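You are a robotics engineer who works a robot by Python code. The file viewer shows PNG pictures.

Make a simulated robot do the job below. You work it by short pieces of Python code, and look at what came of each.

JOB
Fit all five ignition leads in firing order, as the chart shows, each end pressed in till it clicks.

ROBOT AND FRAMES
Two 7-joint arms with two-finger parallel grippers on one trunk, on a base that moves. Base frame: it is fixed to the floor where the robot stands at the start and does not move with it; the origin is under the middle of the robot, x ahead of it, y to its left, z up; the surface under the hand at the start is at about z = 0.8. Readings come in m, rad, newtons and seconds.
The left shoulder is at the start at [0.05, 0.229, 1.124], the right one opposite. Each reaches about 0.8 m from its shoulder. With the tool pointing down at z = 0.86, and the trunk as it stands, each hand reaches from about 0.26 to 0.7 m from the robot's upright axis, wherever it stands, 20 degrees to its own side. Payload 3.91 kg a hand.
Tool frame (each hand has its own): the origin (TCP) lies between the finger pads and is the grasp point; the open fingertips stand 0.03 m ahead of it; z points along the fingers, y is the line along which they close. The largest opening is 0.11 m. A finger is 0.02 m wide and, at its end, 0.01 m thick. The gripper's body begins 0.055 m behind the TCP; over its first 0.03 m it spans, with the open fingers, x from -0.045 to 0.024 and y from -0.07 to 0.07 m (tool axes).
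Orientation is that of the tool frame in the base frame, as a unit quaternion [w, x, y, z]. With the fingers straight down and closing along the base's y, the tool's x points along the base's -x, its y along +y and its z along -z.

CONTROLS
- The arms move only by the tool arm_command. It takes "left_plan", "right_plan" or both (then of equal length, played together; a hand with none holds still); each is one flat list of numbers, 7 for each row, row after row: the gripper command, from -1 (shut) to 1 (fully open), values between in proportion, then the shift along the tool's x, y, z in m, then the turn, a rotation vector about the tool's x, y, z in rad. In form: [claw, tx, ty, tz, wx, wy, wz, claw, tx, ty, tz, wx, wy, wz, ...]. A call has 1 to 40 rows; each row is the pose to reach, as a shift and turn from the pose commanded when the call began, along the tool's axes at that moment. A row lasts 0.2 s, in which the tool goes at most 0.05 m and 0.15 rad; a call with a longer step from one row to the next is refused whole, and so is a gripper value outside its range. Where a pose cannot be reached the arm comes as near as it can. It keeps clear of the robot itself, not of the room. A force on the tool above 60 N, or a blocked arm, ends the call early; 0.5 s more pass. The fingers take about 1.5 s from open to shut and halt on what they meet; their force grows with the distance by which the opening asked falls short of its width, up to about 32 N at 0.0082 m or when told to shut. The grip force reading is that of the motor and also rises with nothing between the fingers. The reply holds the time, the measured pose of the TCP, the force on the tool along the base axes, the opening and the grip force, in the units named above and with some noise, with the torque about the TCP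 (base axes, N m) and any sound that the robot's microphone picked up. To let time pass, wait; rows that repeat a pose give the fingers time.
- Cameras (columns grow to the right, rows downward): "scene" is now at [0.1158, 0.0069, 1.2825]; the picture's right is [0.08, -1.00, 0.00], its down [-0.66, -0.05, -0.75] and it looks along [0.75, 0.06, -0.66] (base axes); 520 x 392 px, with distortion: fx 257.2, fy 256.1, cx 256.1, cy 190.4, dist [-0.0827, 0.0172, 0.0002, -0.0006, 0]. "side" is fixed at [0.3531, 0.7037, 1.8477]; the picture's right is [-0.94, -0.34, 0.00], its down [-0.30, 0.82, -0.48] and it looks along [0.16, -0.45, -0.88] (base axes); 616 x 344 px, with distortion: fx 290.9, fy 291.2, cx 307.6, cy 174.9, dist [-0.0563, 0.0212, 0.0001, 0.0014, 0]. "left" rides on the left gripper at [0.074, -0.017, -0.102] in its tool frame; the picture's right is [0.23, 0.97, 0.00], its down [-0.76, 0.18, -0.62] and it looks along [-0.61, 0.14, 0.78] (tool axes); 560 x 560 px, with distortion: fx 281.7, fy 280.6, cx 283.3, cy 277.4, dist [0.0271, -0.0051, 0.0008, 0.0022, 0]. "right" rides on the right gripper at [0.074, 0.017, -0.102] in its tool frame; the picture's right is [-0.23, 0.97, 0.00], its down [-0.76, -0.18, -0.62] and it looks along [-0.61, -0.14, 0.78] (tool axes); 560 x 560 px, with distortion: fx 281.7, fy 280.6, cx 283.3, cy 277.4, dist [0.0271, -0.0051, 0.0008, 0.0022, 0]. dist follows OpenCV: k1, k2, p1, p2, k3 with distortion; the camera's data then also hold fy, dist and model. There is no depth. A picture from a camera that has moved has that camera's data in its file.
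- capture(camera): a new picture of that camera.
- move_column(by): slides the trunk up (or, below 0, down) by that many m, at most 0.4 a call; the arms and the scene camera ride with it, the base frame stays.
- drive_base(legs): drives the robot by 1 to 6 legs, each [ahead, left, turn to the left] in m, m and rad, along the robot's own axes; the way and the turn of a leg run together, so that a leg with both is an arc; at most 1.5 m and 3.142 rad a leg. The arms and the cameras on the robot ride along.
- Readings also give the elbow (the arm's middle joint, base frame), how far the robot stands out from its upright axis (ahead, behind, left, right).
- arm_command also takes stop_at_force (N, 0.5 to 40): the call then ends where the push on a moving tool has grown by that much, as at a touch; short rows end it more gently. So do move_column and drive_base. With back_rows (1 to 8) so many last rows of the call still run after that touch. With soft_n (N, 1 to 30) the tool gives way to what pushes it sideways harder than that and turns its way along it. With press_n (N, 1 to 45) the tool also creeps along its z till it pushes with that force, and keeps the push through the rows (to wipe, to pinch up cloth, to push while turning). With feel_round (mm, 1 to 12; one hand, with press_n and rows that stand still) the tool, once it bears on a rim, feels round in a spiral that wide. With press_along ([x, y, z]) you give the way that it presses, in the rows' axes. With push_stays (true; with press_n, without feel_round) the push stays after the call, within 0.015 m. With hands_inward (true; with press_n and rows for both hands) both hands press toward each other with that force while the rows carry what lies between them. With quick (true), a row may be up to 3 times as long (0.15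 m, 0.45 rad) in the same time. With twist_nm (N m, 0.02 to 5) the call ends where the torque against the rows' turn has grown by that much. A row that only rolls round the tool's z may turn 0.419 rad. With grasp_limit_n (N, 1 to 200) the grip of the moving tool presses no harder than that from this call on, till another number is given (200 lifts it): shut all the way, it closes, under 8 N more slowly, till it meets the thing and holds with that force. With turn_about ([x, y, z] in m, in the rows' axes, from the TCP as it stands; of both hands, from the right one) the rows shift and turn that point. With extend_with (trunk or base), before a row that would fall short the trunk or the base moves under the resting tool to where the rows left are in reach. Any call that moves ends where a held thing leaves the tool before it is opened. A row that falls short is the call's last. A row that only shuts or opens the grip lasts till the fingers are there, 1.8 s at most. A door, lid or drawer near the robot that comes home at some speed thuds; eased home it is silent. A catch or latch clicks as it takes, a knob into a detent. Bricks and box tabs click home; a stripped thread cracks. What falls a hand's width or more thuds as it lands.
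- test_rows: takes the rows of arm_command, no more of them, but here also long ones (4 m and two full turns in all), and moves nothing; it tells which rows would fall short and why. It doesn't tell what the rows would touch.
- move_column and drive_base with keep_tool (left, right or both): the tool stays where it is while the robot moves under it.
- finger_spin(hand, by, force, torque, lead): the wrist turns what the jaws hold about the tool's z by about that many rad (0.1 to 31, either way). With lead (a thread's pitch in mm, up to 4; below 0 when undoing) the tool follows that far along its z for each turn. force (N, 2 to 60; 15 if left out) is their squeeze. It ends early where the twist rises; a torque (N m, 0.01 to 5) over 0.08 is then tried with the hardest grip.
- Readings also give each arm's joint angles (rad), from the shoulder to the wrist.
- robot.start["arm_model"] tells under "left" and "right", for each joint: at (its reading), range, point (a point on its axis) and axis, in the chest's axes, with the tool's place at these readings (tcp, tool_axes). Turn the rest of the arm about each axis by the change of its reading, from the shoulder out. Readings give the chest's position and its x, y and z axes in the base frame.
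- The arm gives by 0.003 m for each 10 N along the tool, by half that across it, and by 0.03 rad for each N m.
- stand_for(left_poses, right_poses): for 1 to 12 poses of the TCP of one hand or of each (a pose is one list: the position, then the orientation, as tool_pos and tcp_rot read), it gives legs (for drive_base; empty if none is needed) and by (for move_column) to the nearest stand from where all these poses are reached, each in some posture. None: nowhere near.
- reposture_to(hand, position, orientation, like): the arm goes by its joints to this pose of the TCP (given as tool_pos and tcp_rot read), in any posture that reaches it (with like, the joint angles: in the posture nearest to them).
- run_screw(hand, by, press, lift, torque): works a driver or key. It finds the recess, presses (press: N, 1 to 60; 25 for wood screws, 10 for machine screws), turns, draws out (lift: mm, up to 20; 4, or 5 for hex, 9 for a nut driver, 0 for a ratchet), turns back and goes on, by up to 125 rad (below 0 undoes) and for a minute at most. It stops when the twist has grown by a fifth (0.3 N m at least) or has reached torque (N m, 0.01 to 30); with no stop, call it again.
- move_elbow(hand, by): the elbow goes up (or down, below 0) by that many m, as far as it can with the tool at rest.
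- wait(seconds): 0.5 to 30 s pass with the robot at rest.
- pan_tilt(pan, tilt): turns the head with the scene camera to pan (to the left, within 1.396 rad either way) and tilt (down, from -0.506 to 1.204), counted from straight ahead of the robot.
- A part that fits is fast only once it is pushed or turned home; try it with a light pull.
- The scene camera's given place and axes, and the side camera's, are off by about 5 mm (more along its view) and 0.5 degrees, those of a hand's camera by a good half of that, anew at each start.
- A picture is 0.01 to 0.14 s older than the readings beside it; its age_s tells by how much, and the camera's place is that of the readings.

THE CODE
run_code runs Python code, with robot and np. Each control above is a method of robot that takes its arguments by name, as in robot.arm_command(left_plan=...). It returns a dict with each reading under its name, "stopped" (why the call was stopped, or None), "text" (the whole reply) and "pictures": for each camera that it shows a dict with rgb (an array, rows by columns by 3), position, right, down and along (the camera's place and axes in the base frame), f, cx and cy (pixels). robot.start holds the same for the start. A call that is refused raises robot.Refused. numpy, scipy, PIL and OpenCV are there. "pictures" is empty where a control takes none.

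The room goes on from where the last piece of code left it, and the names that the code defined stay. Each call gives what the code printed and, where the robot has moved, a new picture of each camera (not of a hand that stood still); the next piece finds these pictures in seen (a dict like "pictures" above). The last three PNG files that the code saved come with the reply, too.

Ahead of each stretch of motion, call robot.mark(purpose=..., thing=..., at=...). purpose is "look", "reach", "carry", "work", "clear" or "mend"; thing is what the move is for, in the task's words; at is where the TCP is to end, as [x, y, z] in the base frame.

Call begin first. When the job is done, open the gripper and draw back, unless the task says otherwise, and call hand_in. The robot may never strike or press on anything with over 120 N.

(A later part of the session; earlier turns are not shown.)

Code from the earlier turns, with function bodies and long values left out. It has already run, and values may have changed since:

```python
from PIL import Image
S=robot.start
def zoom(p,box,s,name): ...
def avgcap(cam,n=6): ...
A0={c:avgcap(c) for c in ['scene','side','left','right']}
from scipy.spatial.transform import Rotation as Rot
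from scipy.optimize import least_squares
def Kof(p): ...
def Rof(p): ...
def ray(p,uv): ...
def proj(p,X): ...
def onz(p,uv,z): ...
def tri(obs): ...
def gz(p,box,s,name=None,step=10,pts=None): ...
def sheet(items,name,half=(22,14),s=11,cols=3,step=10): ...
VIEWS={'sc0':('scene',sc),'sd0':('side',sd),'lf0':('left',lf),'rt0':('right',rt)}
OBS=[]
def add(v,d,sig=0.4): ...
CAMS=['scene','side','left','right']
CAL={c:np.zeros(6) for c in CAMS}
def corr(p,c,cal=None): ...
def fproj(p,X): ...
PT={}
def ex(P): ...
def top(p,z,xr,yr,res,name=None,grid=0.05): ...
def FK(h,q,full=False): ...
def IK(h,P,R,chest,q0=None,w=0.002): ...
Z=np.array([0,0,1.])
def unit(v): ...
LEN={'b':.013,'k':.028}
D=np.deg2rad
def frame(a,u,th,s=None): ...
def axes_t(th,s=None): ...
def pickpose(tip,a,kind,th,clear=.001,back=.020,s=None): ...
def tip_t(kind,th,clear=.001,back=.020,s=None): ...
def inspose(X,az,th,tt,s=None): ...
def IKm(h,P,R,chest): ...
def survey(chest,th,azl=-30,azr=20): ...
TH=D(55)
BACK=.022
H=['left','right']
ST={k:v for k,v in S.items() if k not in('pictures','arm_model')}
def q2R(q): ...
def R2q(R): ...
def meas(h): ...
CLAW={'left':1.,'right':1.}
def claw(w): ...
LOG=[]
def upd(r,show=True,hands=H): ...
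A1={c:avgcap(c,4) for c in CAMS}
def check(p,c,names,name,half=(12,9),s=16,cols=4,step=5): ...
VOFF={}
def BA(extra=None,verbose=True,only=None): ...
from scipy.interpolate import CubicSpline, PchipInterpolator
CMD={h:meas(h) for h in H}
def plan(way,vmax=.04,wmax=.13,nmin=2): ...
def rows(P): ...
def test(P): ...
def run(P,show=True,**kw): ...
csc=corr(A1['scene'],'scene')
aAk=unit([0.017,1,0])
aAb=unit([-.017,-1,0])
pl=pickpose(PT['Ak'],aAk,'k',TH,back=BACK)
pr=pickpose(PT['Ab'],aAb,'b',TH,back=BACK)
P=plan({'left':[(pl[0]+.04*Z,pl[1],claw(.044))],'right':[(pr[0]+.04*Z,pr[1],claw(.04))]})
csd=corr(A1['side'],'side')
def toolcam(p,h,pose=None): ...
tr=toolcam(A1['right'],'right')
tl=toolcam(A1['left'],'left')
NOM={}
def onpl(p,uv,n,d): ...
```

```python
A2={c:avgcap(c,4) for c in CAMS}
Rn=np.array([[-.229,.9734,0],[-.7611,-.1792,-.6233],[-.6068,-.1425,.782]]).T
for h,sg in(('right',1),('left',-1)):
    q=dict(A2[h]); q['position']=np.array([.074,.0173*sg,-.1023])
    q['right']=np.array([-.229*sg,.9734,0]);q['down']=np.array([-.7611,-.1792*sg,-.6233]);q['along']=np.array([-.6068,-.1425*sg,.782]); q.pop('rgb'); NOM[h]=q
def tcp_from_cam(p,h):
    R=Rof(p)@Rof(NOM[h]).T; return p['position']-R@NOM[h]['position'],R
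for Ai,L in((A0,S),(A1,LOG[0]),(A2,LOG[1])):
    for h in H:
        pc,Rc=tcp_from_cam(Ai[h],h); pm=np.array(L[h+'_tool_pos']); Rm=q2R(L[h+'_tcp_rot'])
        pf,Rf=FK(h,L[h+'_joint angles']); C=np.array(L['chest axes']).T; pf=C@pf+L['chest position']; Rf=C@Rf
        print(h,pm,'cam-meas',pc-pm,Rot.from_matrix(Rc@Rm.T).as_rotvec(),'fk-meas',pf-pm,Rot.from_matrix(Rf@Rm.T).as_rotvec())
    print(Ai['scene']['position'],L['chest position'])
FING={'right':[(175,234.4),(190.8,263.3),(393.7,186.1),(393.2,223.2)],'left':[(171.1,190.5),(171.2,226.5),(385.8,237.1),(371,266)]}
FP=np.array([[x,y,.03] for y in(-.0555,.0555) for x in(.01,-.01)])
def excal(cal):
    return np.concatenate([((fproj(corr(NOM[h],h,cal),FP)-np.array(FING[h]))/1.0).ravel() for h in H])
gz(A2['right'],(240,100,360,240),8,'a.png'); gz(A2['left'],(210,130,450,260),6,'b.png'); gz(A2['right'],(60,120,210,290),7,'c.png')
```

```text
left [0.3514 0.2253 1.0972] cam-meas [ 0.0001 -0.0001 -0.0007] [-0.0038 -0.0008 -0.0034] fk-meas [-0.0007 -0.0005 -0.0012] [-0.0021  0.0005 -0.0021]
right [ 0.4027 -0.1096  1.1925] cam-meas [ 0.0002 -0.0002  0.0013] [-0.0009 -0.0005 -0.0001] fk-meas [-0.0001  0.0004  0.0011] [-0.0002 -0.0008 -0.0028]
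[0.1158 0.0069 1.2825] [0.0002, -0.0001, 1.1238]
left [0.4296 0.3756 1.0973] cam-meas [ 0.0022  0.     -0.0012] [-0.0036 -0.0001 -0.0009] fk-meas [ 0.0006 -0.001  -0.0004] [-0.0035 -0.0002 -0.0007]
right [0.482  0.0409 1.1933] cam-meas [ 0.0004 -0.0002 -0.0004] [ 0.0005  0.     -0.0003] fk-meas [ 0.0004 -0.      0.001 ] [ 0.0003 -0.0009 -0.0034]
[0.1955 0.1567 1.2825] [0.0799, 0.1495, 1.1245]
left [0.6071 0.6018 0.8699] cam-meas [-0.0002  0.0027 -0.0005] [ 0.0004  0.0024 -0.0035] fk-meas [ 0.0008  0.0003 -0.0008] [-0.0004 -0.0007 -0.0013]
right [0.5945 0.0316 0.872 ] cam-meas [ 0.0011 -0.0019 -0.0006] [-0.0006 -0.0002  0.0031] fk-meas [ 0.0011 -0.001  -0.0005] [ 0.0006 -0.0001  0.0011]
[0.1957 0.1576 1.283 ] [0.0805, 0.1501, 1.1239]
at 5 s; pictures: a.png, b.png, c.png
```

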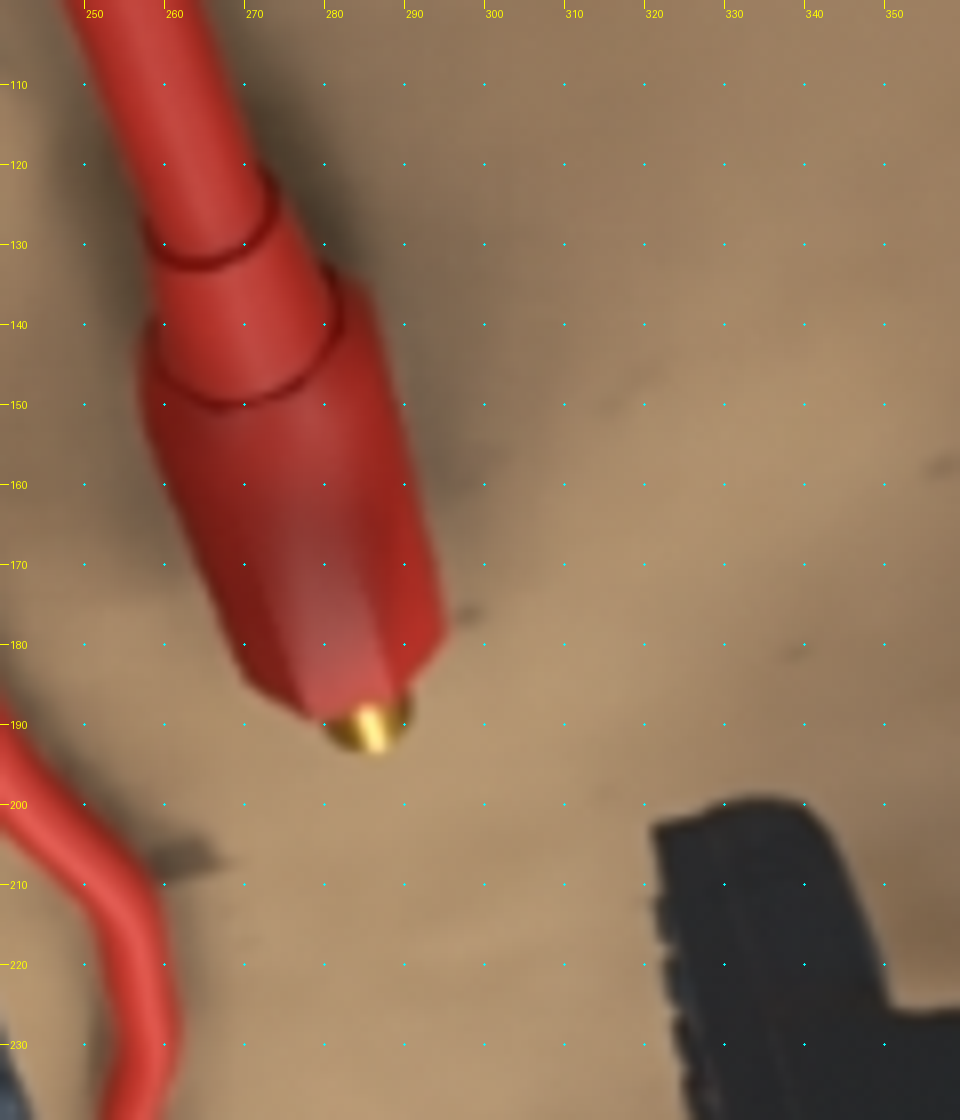

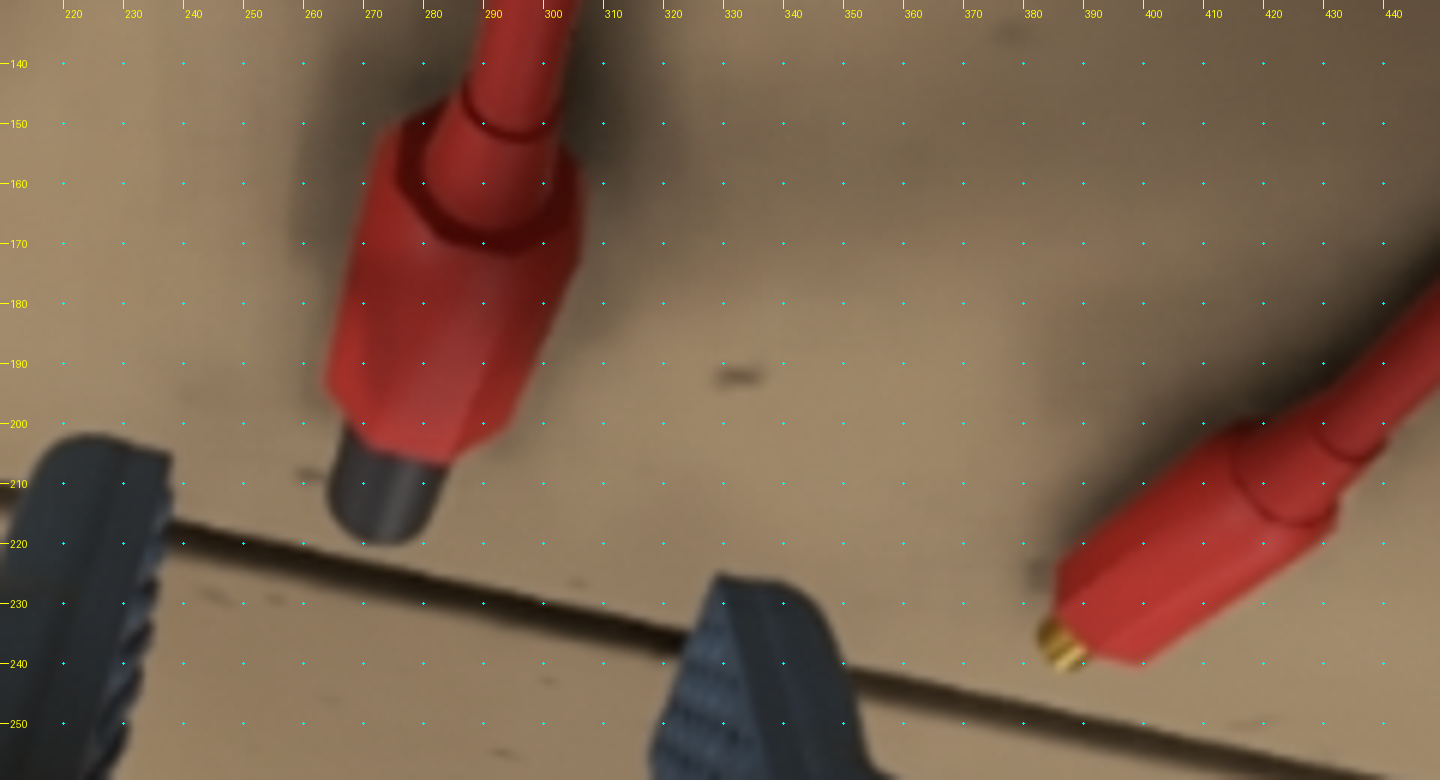

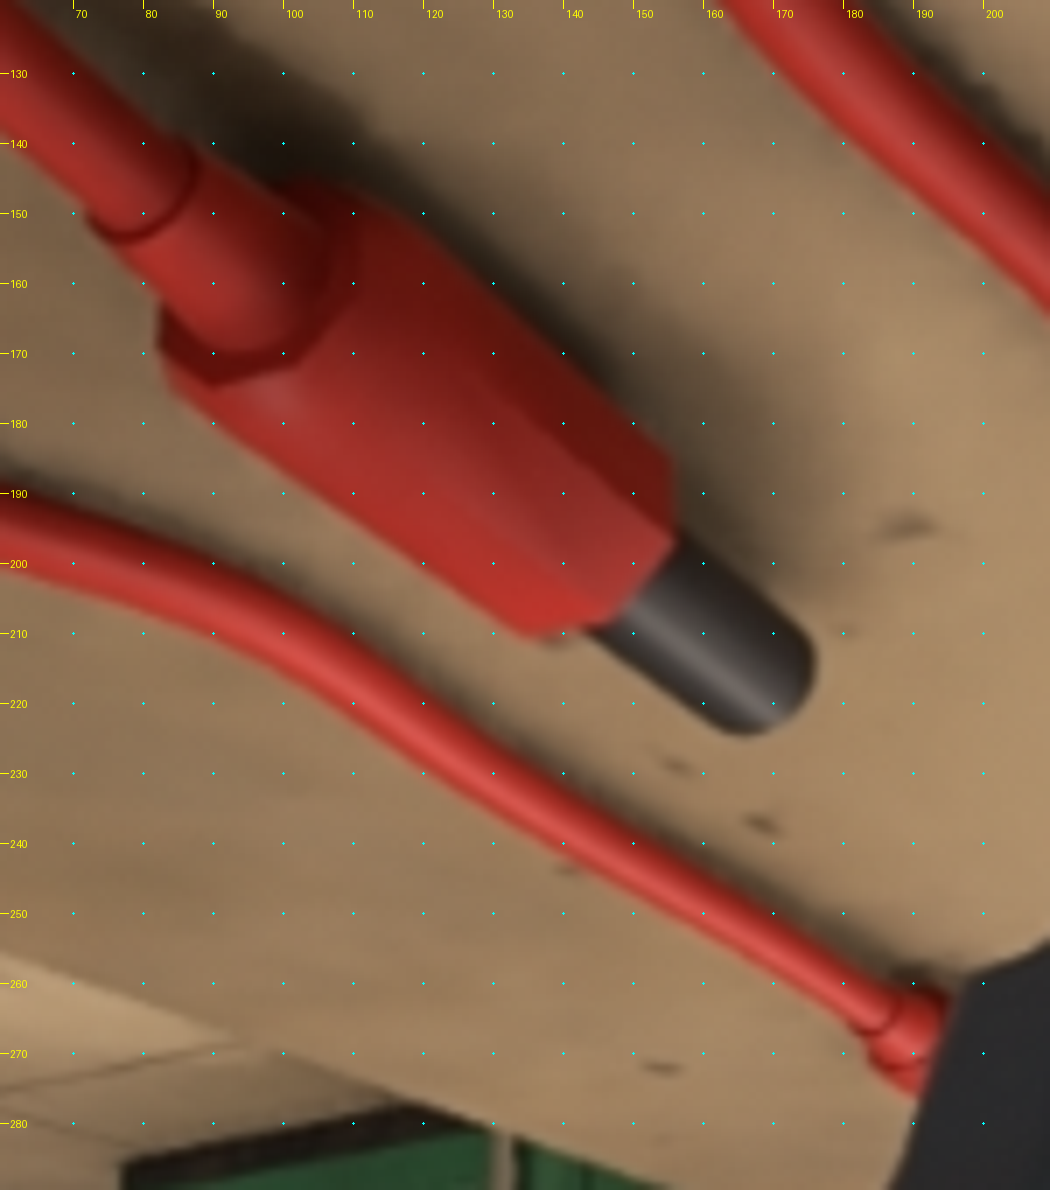

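```python
def best(h,p=None,L=None):
    L=L or ST
    ps=[np.array(L[h+'_tool_pos'])];Rs=[q2R(L[h+'_tcp_rot'])]
    pf,Rf=FK(h,L[h+'_joint angles']); C=np.array(L['chest axes']).T; ps.append(C@pf+L['chest position']); Rs.append(C@Rf)
    if p is None and L is ST: p=robot.capture(camera=h)['pictures'][h]
    if p is not None:
        a,b=tcp_from_cam(p,h); ps.append(a);Rs.append(b)
    return np.mean(ps,0),Rot.from_matrix(np.array(Rs)).mean().as_matrix()
def fixcam(p,h,L=None):
    P_,R_=best(h,p,L); q=dict(p); q['position']=P_+R_@NOM[h]['position']; q['right'],q['down'],q['along']=(R_@Rof(NOM[h])).T; q['tcp']=(P_,R_); return q
def look(n=3,cams=CAMS):
    A={c:avgcap(c,n) for c in cams}
    for h in H:
        if h in A: A[h]=fixcam(A[h],h)
    return A
for i,(Ai,L) in enumerate(((A0,S),(A1,LOG[0]),(A2,LOG[1]))):
    VIEWS['rt%d'%i]=('right',fixcam(Ai['right'],'right',L)); VIEWS['lf%d'%i]=('left',fixcam(Ai['left'],'left',L))
add('rt2',dict(Ab=(285.3,188.7),Ck=(167,215.7)),.7); add('lf2',dict(Ak=(272.8,212.3),Cb=(387,236.5)),.7)
BA(ex)
def cv(v): 
    c,p=VIEWS[v]; return corr(p,c,{c:CAL[c]+VOFF[v]})
PROF={'b':[(0,.0035,0),(.013,.0035,0),(.013,.0087,8),(.043,.0087,8)],'k':[(0,.0065,0),(.028,.0065,0),(.028,.0108,8),(.058,.0108,8)]}
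def plugpts(tip,a,u,kind):
    a=unit(a);u=unit(u-a*(a@u));v=np.cross(a,u);out=[]
    for d,r_,n in PROF[kind]:
        an=(np.arange(8)+.5)*np.pi/4 if n else np.arange(16)*np.pi/8
        out+=[tip-a*d+r_*(np.cos(t)*u+np.sin(t)*v) for t in an]
    return np.array(out)
sheet([(A2['right'],(277,165),fproj(cv('rt2'),plugpts(PT['Ab'],aAb,Z,'b'))),(A2['left'],(285,185),fproj(cv('lf2'),plugpts(PT['Ak'],aAk,Z,'k')))],'a.png',(35,45),10,2)
```

```text
scene [-0.0001 -0.0009  0.0022 -0.0055 -0.0008 -0.0016] [0.0014 0.0019 0.0009 0.003  0.002  0.0015]
side [ 0.0011  0.0007 -0.0003 -0.0008  0.0029  0.0033] [0.0026 0.0025 0.0023 0.0023 0.0025 0.0023]
left [ 0.0016  0.0009  0.0024  0.0002  0.0005 -0.0016] [0.0005 0.0004 0.0006 0.002  0.002  0.002 ]
right [ 0.0004  0.0019  0.0048 -0.0017  0.0012  0.0028] [0.0004 0.0004 0.0006 0.0019 0.0016 0.0015]
Ab [ 0.5968 -0.0129  0.8062] [0.0006 0.0008 0.0009]
Ak [0.6106 0.6654 0.808 ] [0.0007 0.0015 0.001 ]
Bb [ 0.5465 -0.4409  0.8064] [0.0016 0.0018 0.0013]
Bk [0.5604 0.237  0.808 ] [0.0009 0.0008 0.0012]
CO [ 0.7292 -0.208   0.9198] [0.0017 0.0014 0.0018]
Cb [0.5212 0.6689 0.8063] [0.0009 0.0012 0.0009]
Ck [ 0.5149 -0.0087  0.808 ] [0.0007 0.0007 0.0008]
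Db [ 0.4745 -0.1485  0.806 ] [0.0009 0.0009 0.0012]
Dk [0.4876 0.529  0.808 ] [0.0009 0.0012 0.0013]
P1 [0.7417 0.3776 0.8943] [0.001  0.0009 0.0011]
P2 [0.7397 0.2895 0.8943] [0.0009 0.0007 0.0011]
P3 [0.7376 0.2014 0.8943] [0.0009 0.0006 0.0011]
P4 [0.7356 0.1133 0.8943] [0.001  0.0006 0.0011]
T1 [ 0.7601 -0.0215  0.9079] [0.0011 0.0007 0.0011]
T2 [ 0.7063 -0.0205  0.9079] [0.001  0.0007 0.0011]
T3 [ 0.7591 -0.0753  0.9079] [0.0011 0.0008 0.0011]
T4 [ 0.7052 -0.0744  0.908 ] [0.001  0.0007 0.0011]
TC [ 0.7327 -0.0479  0.9201] [0.001  0.0007 0.0011]
Un [ 0.4769 -0.3115  0.8071] [0.002  0.0024 0.0039]
bFL [0.6879 0.4497 0.8106] [0.0011 0.001  0.0013]
bFR [ 0.6737 -0.2531  0.8106] [0.0013 0.0012 0.0014]
rms 0.3387391923056698 []
at 5 s; pictures: a.png
```

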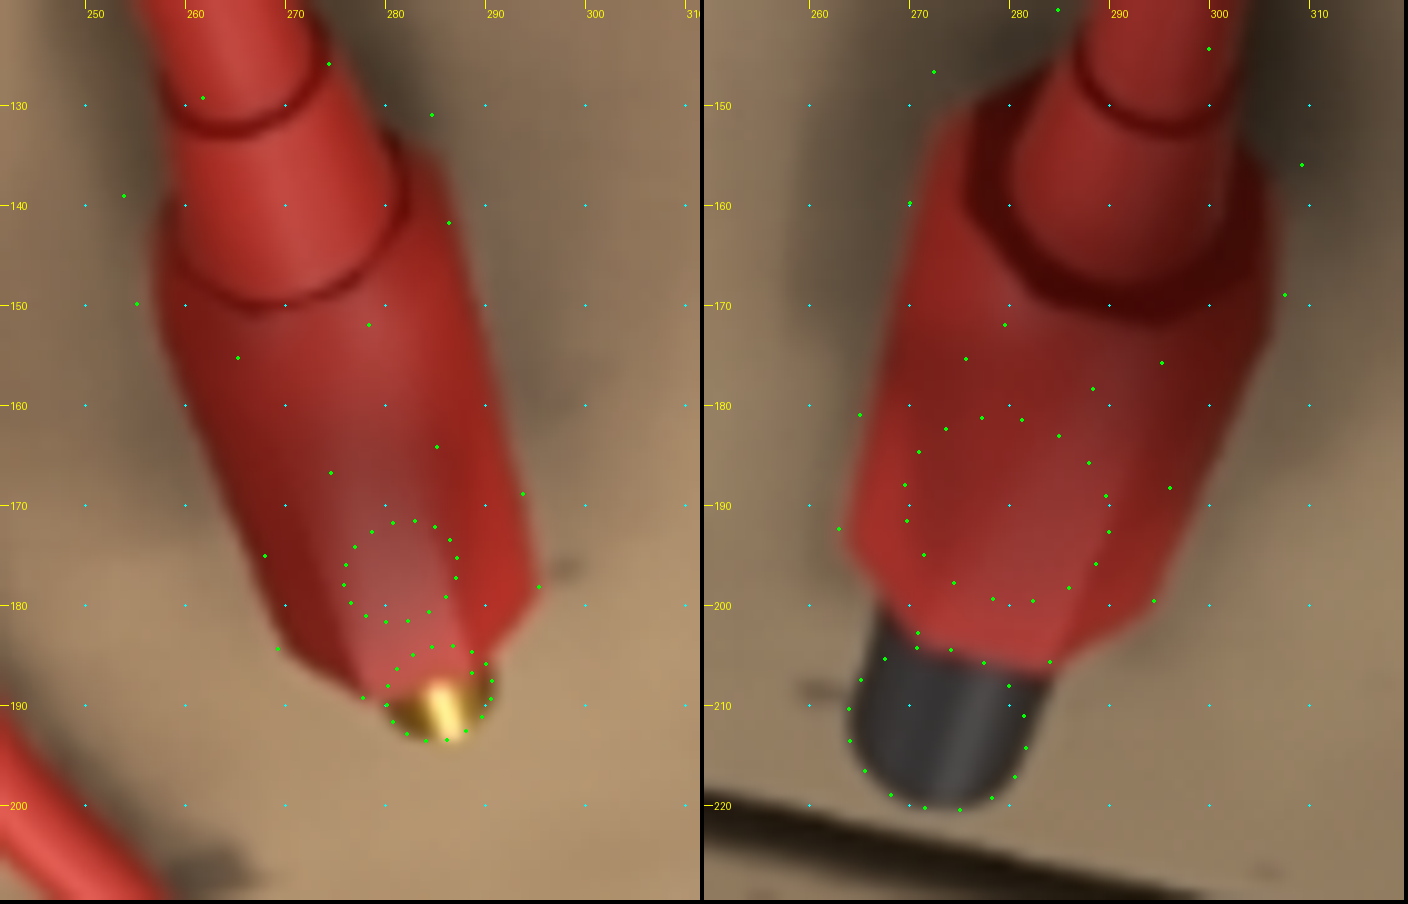

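```python
PROF={'b':[(0,.0035,0),(.013,.0035,0),(.013,.0087,8),(.042,.0078,8)],'k':[(0,.0065,0),(.028,.0065,0),(.028,.0108,8),(.057,.0098,8)]}
RAD={'b':.008,'k':.010}; ZT=.7983
def run(P,show=True,**kw):
    r=upd(robot.arm_command(**rows(P),**kw),show,list(P))
    for h,L in P.items():
        p,R=best(h,r['pictures'].get(h)); CLAW[h]=L[-1][2]
        e=p-L[-1][0]; er=Rot.from_matrix(R@L[-1][1].T).as_rotvec()
        if show: print('  ',h,'off',e,er)
        if r['stopped'] or 'press_n' in kw or 'soft_n' in kw or np.linalg.norm(e)>.005: CMD[h]=(p,R)
        elif np.linalg.norm(ST[h+'_ft_force'])>2.5: CMD[h]=(L[-1][0],L[-1][1])
        else: CMD[h]=(L[-1][0]+.5*e,Rot.from_rotvec(.5*er).as_matrix()@L[-1][1])
    return r
for h in H:
    b=best(h); print(h,b[0]-CMD[h][0]); CMD[h]=(.7*b[0]+.3*CMD[h][0],b[1])
pl=pickpose(PT['Ak'],aAk,'k',TH,back=.021); pr=pickpose(PT['Ab'],aAb,'b',TH,back=.021)
robot.mark(purpose='reach',thing='both ends of the ignition lead for cylinder 1',at=[float(x) for x in pl[0]])
r=run(plan({'left':[pl],'right':[pr]},vmax=.01),stop_at_force=5)
def hold(hs,c,n=1): return {h:[(CMD[h][0],CMD[h][1],c[h] if isinstance(c,dict) else c)]*n for h in hs}
if not r['stopped']: r=run(hold(H,-1))
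```

```text
left [ 0.0008 -0.0002 -0.0013]
right [ 0.0002 -0.0002  0.0001]
t 7.9 stopped: stopped in row 6 (right hand): the force on the tool changed by as much as was asked; the commanded pose now lies on the row's line, as far along as the tool got | left joints allow a turn about the tool's z of: [1.92, -4.363] / right joints allow a turn about the tool's z of: [3.491, -2.443] / stopped in row 6 (right hand): the force on the tool changed by as much as was asked; the commanded pose now lies on the row's line, as far along as the tool got
  left p [0.61   0.6071 0.8342] F [ 0.1 -0.2  0.4] T [ 0.02  0.02 -0.01] w 0.0457 g 0.1 q [ 1.36  0.87 -1.68  1.3  -2.18  1.56 -1.05]
  right p [0.5979 0.0309 0.8361] F [ 0.  -0.2  1.6] T [ 0.    0.03 -0.01] w 0.0413 g 0.1 q [ 1.63  0.04 -2.17  1.15 -1.54  1.6  -0.47]
   left off [ 0.0004 -0.0004  0.0051] [ 0.0032 -0.0011 -0.0014]
   right off [0.0003 0.0002 0.0062] [ 0.0017 -0.003   0.0011]
at 8 s; pictures: scene, right, left, side
```

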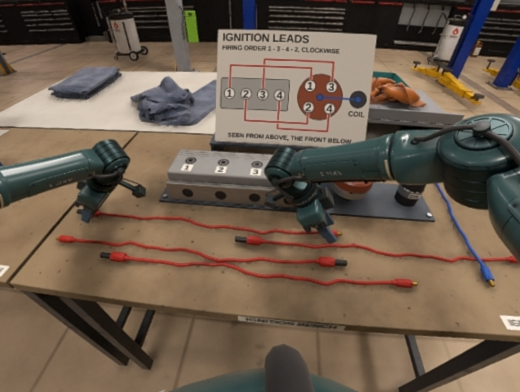

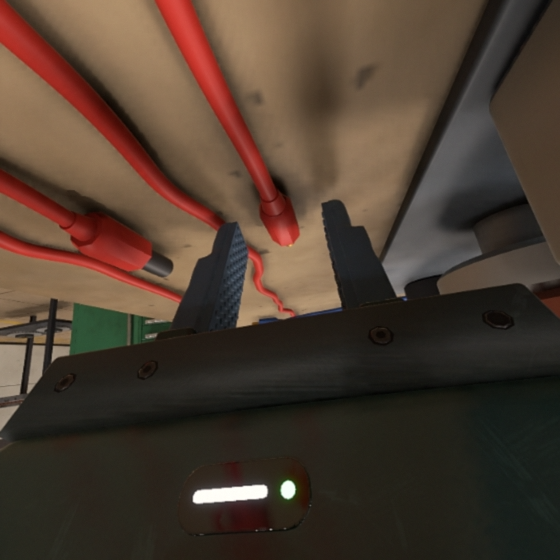

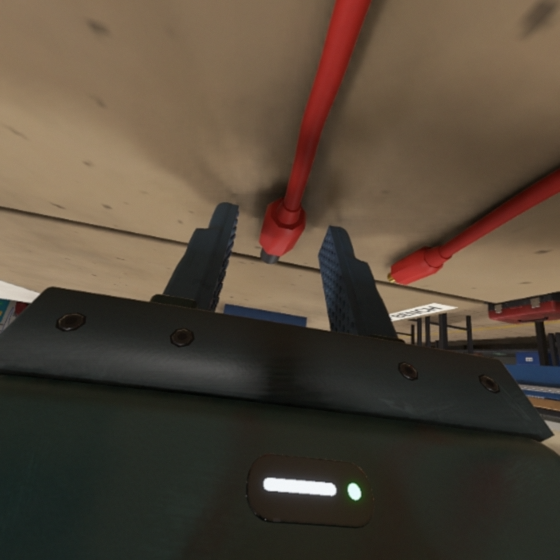

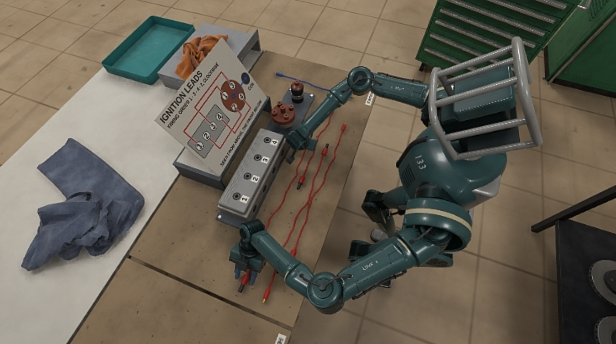

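```python
A3=look()
a=top(cv('rt2'),.8025,(.53,.65),(-.04,.1),.0002,grid=.01); b=top(corr(A3['right'],'right'),.8025,(.53,.65),(-.04,.1),.0002,grid=.01)
def cat(ims,name):
    o=Image.new('RGB',(sum(i.width+4 for i in ims),max(i.height for i in ims)));x=0
    for i in ims: o.paste(i,(x,0)); x+=i.width+4
    o.save(name)
cat([a,b],'a.png')
P_,R_=A3['right']['tcp']; print([P_+R_@np.array([.01,y,.03]) for y in(-.031,-.021,.021,.031)])
sheet([(A3['right'],(280,215),fproj(corr(A3['right'],'right'),plugpts(PT['Ab'],aAb,Z,'b'))),(A3['left'],(283,228),fproj(corr(A3['left'],'left'),plugpts(PT['Ak'],aAk,Z,'k')))],'b.png',(35,45),10,2)
```

```text
[array([0.5668, 0.0219, 0.8054]), array([0.5768, 0.0217, 0.8055]), array([0.6188, 0.0211, 0.8056]), array([0.6288, 0.0209, 0.8056])]
at 8 s; pictures: a.png, b.png
```

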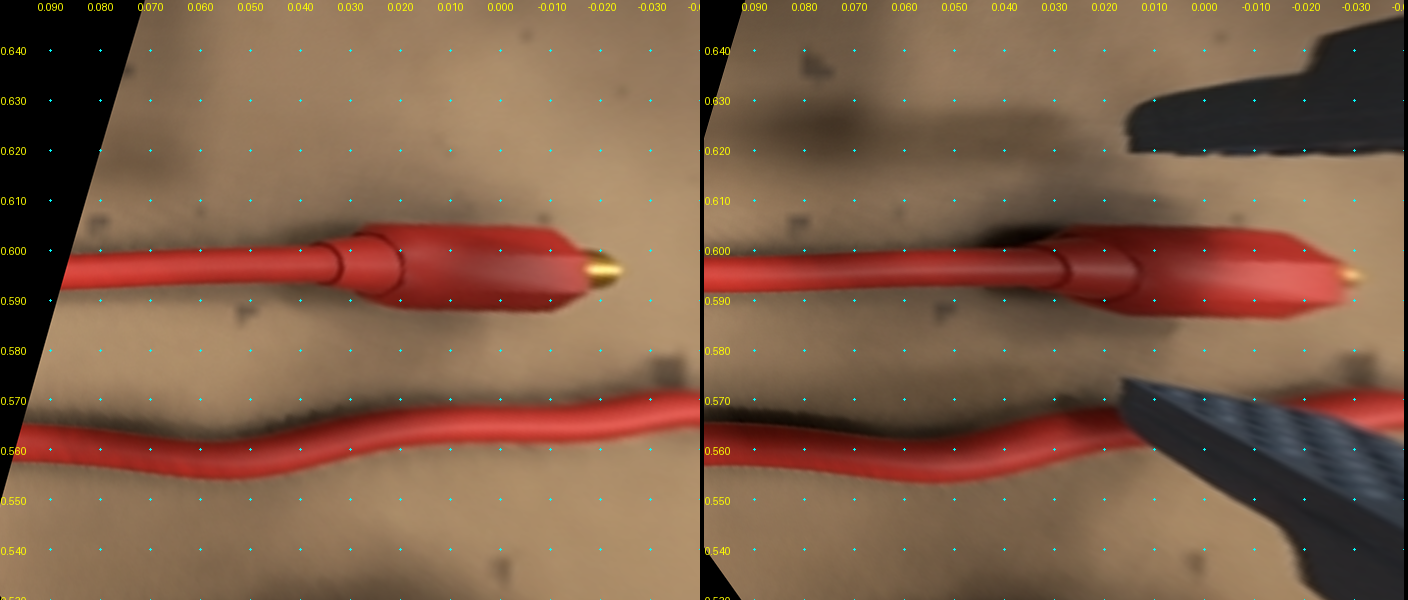

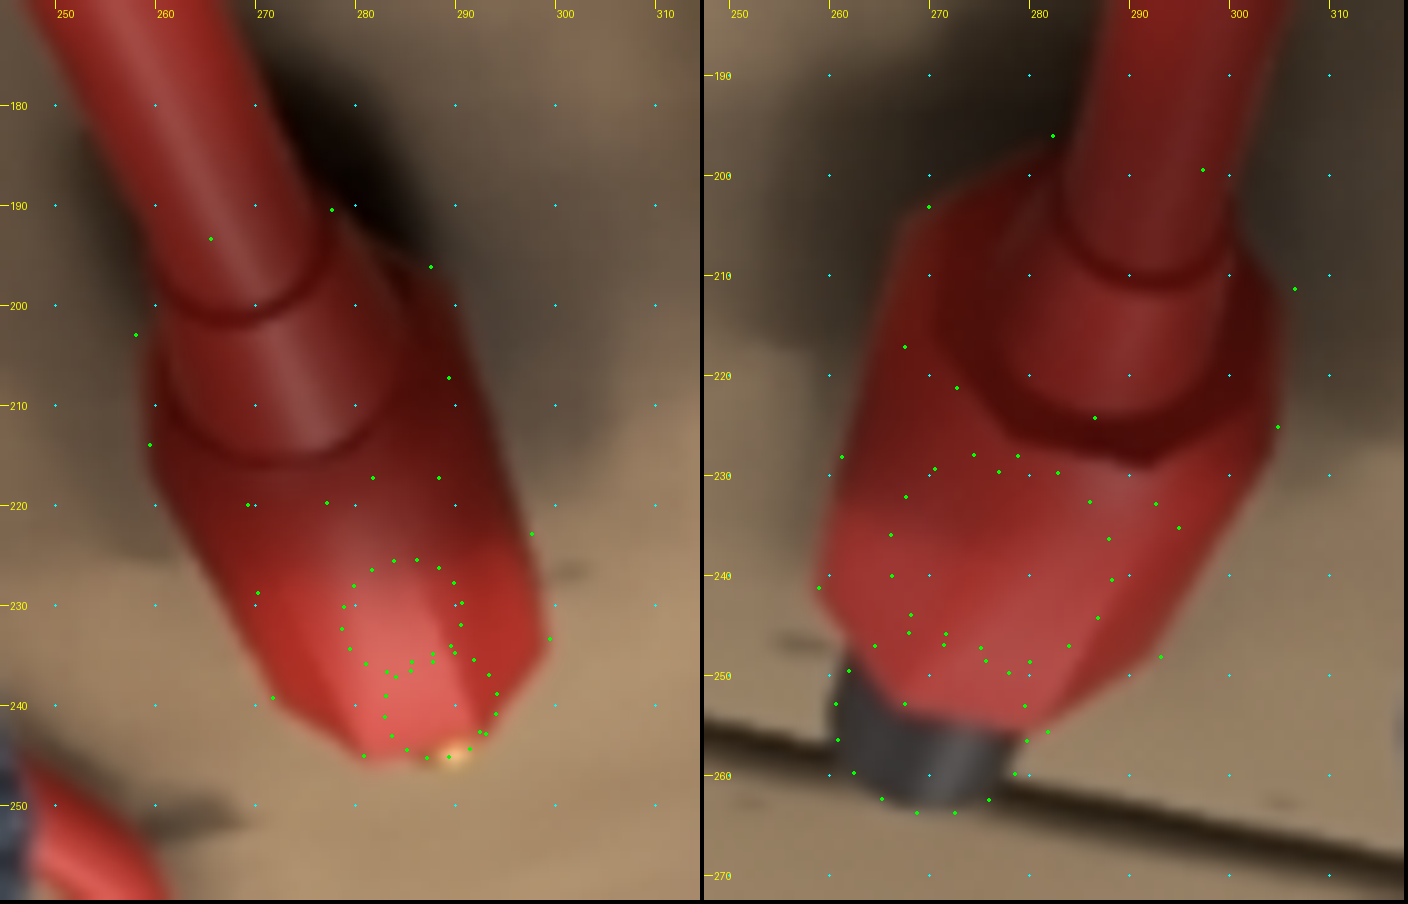

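```python
cl={'left':claw(.032),'right':claw(.027)}
P={}
for h,g in(('left',pl),('right',pr)):
    p0,R0=CMD[h]
    P[h]=[(p0,R0,cl[h]),(p0+.5*(g[0]-p0),g[1],cl[h]),(g[0],g[1],cl[h])]
r=run(P,stop_at_force=6)
if not r['stopped']: r=run(hold(H,-1))
```

```text
t 9.2 stopped: None | left joints allow a turn about the tool's z of: [1.92, -4.363] / right joints allow a turn about the tool's z of: [3.491, -2.443]
  left p [0.6066 0.606  0.8312] F [-0.6 -0.7  1.5] T [ 0.02 -0.03  0.01] w 0.0322 g 0.3 q [ 1.36  0.87 -1.68  1.3  -2.18  1.56 -1.05]
  right p [0.597  0.0306 0.8303] F [ 0.4 -0.1  2. ] T [-0.01  0.03 -0.04] w 0.0275 g 0.8 q [ 1.62  0.04 -2.18  1.15 -1.55  1.59 -0.47]
   left off [-0.0023 -0.0001  0.0006] [-0.0011  0.0025 -0.0004]
   right off [-0.0007 -0.0006  0.0008] [ 0.0008 -0.0037 -0.    ]
t 9.8 stopped: None | left_mean force: [0.35, -0.1, 2.66] / right_mean force: [-1.34, 0.48, 2.13] / left joints allow a turn about the tool's z of: [1.92, -4.363] / right joints allow a turn about the tool's z of: [3.491, -2.443]
  left p [0.6062 0.6056 0.8312] F [-0.6  0.1  3.1] T [ 0.01 -0.01  0.  ] w 0.0184 g 32.4 q [ 1.36  0.87 -1.68  1.3  -2.18  1.56 -1.05]
  right p [0.5973 0.0309 0.8303] F [0.2 0.2 2.5] T [-0.02  0.    0.01] w 0.0146 g 32.3 q [ 1.62  0.04 -2.18  1.14 -1.55  1.59 -0.47]
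   left off [-0.0014 -0.0005  0.0004] [ 0.0001  0.0002 -0.0005]
   right off [ 0.     -0.      0.0005] [-0.0004 -0.0012 -0.0011]
at 10 s; pictures: scene, right, left, side
```

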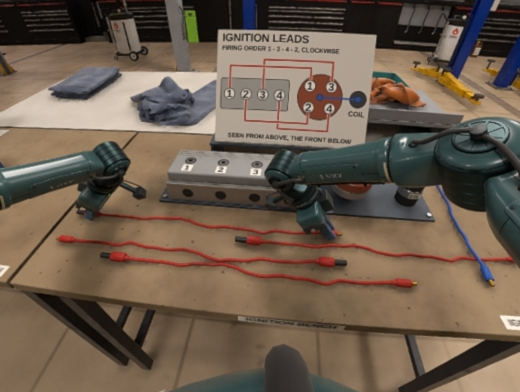

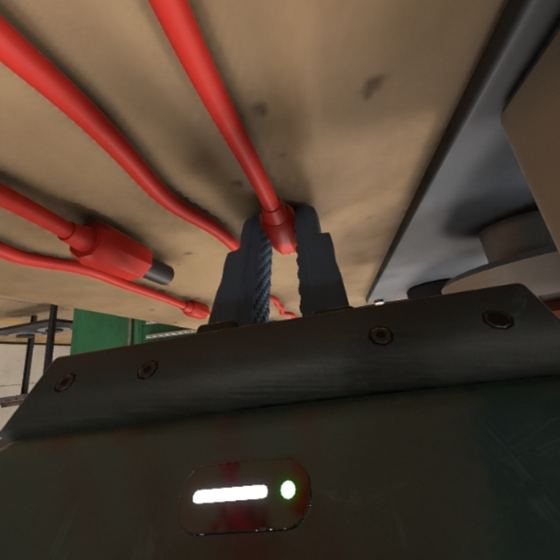

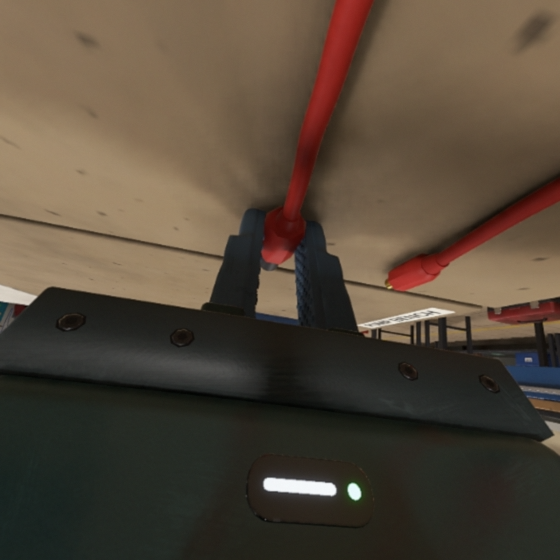

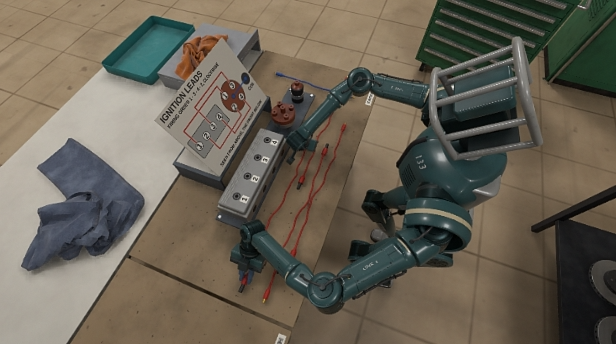

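```python
ZT=.80
A4=look(2,['left','right'])
TT={'left':tip_t('k',TH,clear=.001,back=.021),'right':tip_t('b',TH,clear=.001,back=.021)}
AZ={'left':D(-50),'right':D(45)}
gl=inspose([.70,.385,1.03],AZ['left'],TH,TT['left']); gr=inspose([.70,-.02,1.03],AZ['right'],TH,TT['right'])
def slerp(R0,R1,f): return R0@Rot.from_rotvec(f*Rot.from_matrix(R0.T@R1).as_rotvec()).as_matrix()
P=plan({'left':[(CMD['left'][0]+[0,-.02,.06],slerp(CMD['left'][1],gl[1],.08)),gl],'right':[(CMD['right'][0]+[0,0,.06],slerp(CMD['right'][1],gr[1],.08)),gr]},vmax=.03,wmax=.11)
t=test(P)
if 'every row' in t['text']:
    robot.mark(purpose='carry',thing='ignition lead for cylinder 1',at=[float(x) for x in inspose(PT['P1'],AZ['left'],TH,TT['left'])[0]])
    r=run(P)
```

```text
19 rows: every row is in reach
t 14.1 stopped: None | left joints allow a turn about the tool's z of: [2.443, -3.491] / right joints allow a turn about the tool's z of: [3.84, -2.793]
  left p [0.6862 0.402  1.0878] F [ 0.1 -0.2 -0.8] T [0.04 0.02 0.  ] w 0.0184 g 32.0 q [ 1.37  0.95 -1.04  1.45 -1.33  1.04 -0.48]
  right p [ 0.6844 -0.0368  1.0727] F [ 0.5  1.  -0.4] T [-0.06 -0.03  0.04] w 0.0145 g 32.2 q [ 1.75  0.94 -1.64  1.61 -1.32  0.7  -0.18]
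   left off [ 0.0007  0.0004 -0.0007] [-0.0046 -0.0006  0.0027]
   right off [ 0.0004 -0.0002 -0.0007] [-0.0048 -0.0005 -0.0016]
at 14 s; pictures: scene, right, left, side
```

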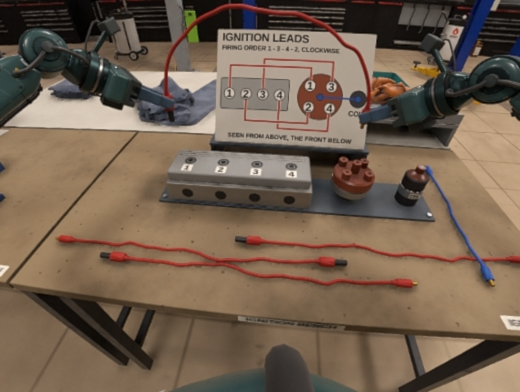

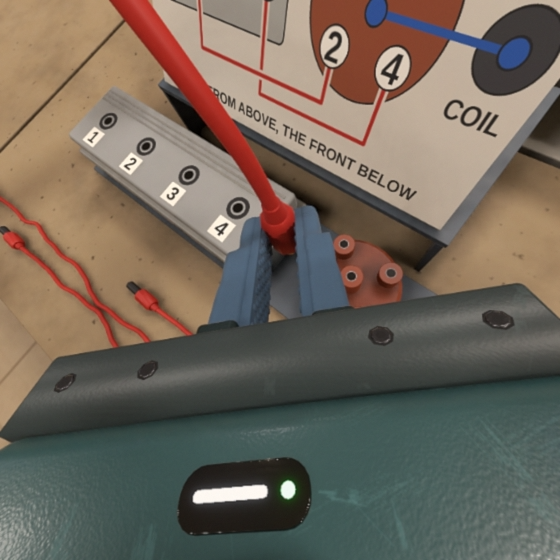

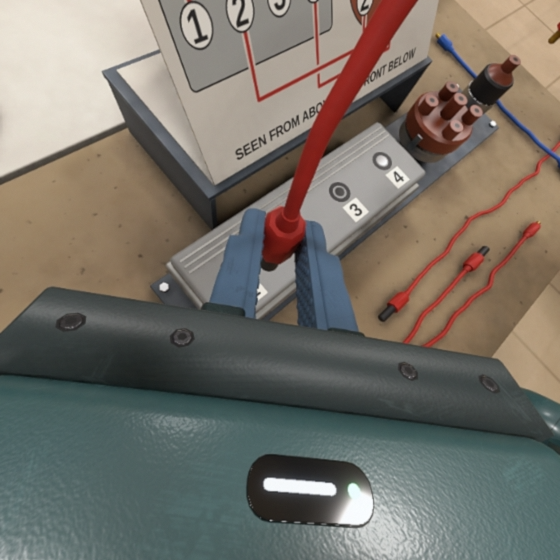

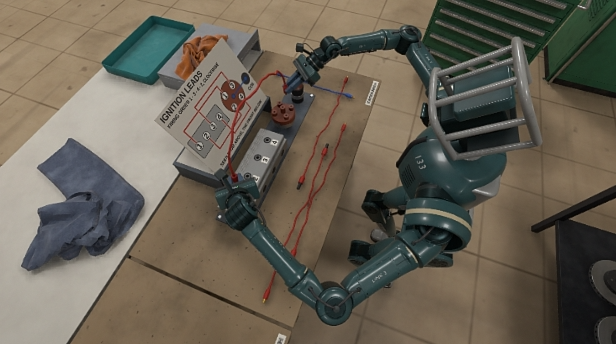

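```python
A5=look(4)
check(A5['right'],'right',['P1','P2','P3','P4','T1','T3','TC'],'a.png',half=(14,14),s=13)
check(A5['left'],'left',['P3','P4','T1','T3','T2','T4','TC','CO','bFL','bFR'],'b.png',half=(14,12),s=13)
at,ut,ct=axes_t(TH)
KIND={'left':'k','right':'b'}
def inhand(A,name,hs=H,AX=None):
    it=[]
    for h in hs:
        a_=at if AX is None else AX[h]
        pts=plugpts(TT[h],a_,ut,KIND[h]); uv=fproj(corr(NOM[h],h),pts)
        it.append(gz(A[h],(245,190,320,280),7,pts=uv))
    for h in hs:
        a_=at if AX is None else AX[h]
        P_,R_=A[h]['tcp']; pts=np.array([P_+R_@(TT[h]-a_*d) for d in (0,LEN[KIND[h]],LEN[KIND[h]]+.029)])
        uv=fproj(corr(A['scene'],'scene'),pts); c=uv[1].astype(int)
        it.append(gz(A['scene'],(c[0]-12,c[1]-28,c[0]+12,c[1]+28),11,pts=uv,step=5))
    cat(it,name)
inhand(A5,'c.png')
```

```text
right P1 [108.9 122.6]
right P2 [146.5 148. ]
right P3 [189.1 176.8]
right P4 [238.  209.8]
right T1 [344.3 246. ]
right T3 [391.1 274.8]
right TC [351.8 277.9]
left P3 [339.  192.9]
left P4 [381.6 162.1]
left T1 [430.9 102. ]
left T3 [451.1  88.1]
left T2 [455.6 127.1]
left T4 [475.2 112.1]
left TC [459.6 100.3]
left CO [513.7  61.6]
left bFL [214.7 351.5]
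left bFR [492.1 124.6]
at 14 s; pictures: a.png, b.png, c.png
```

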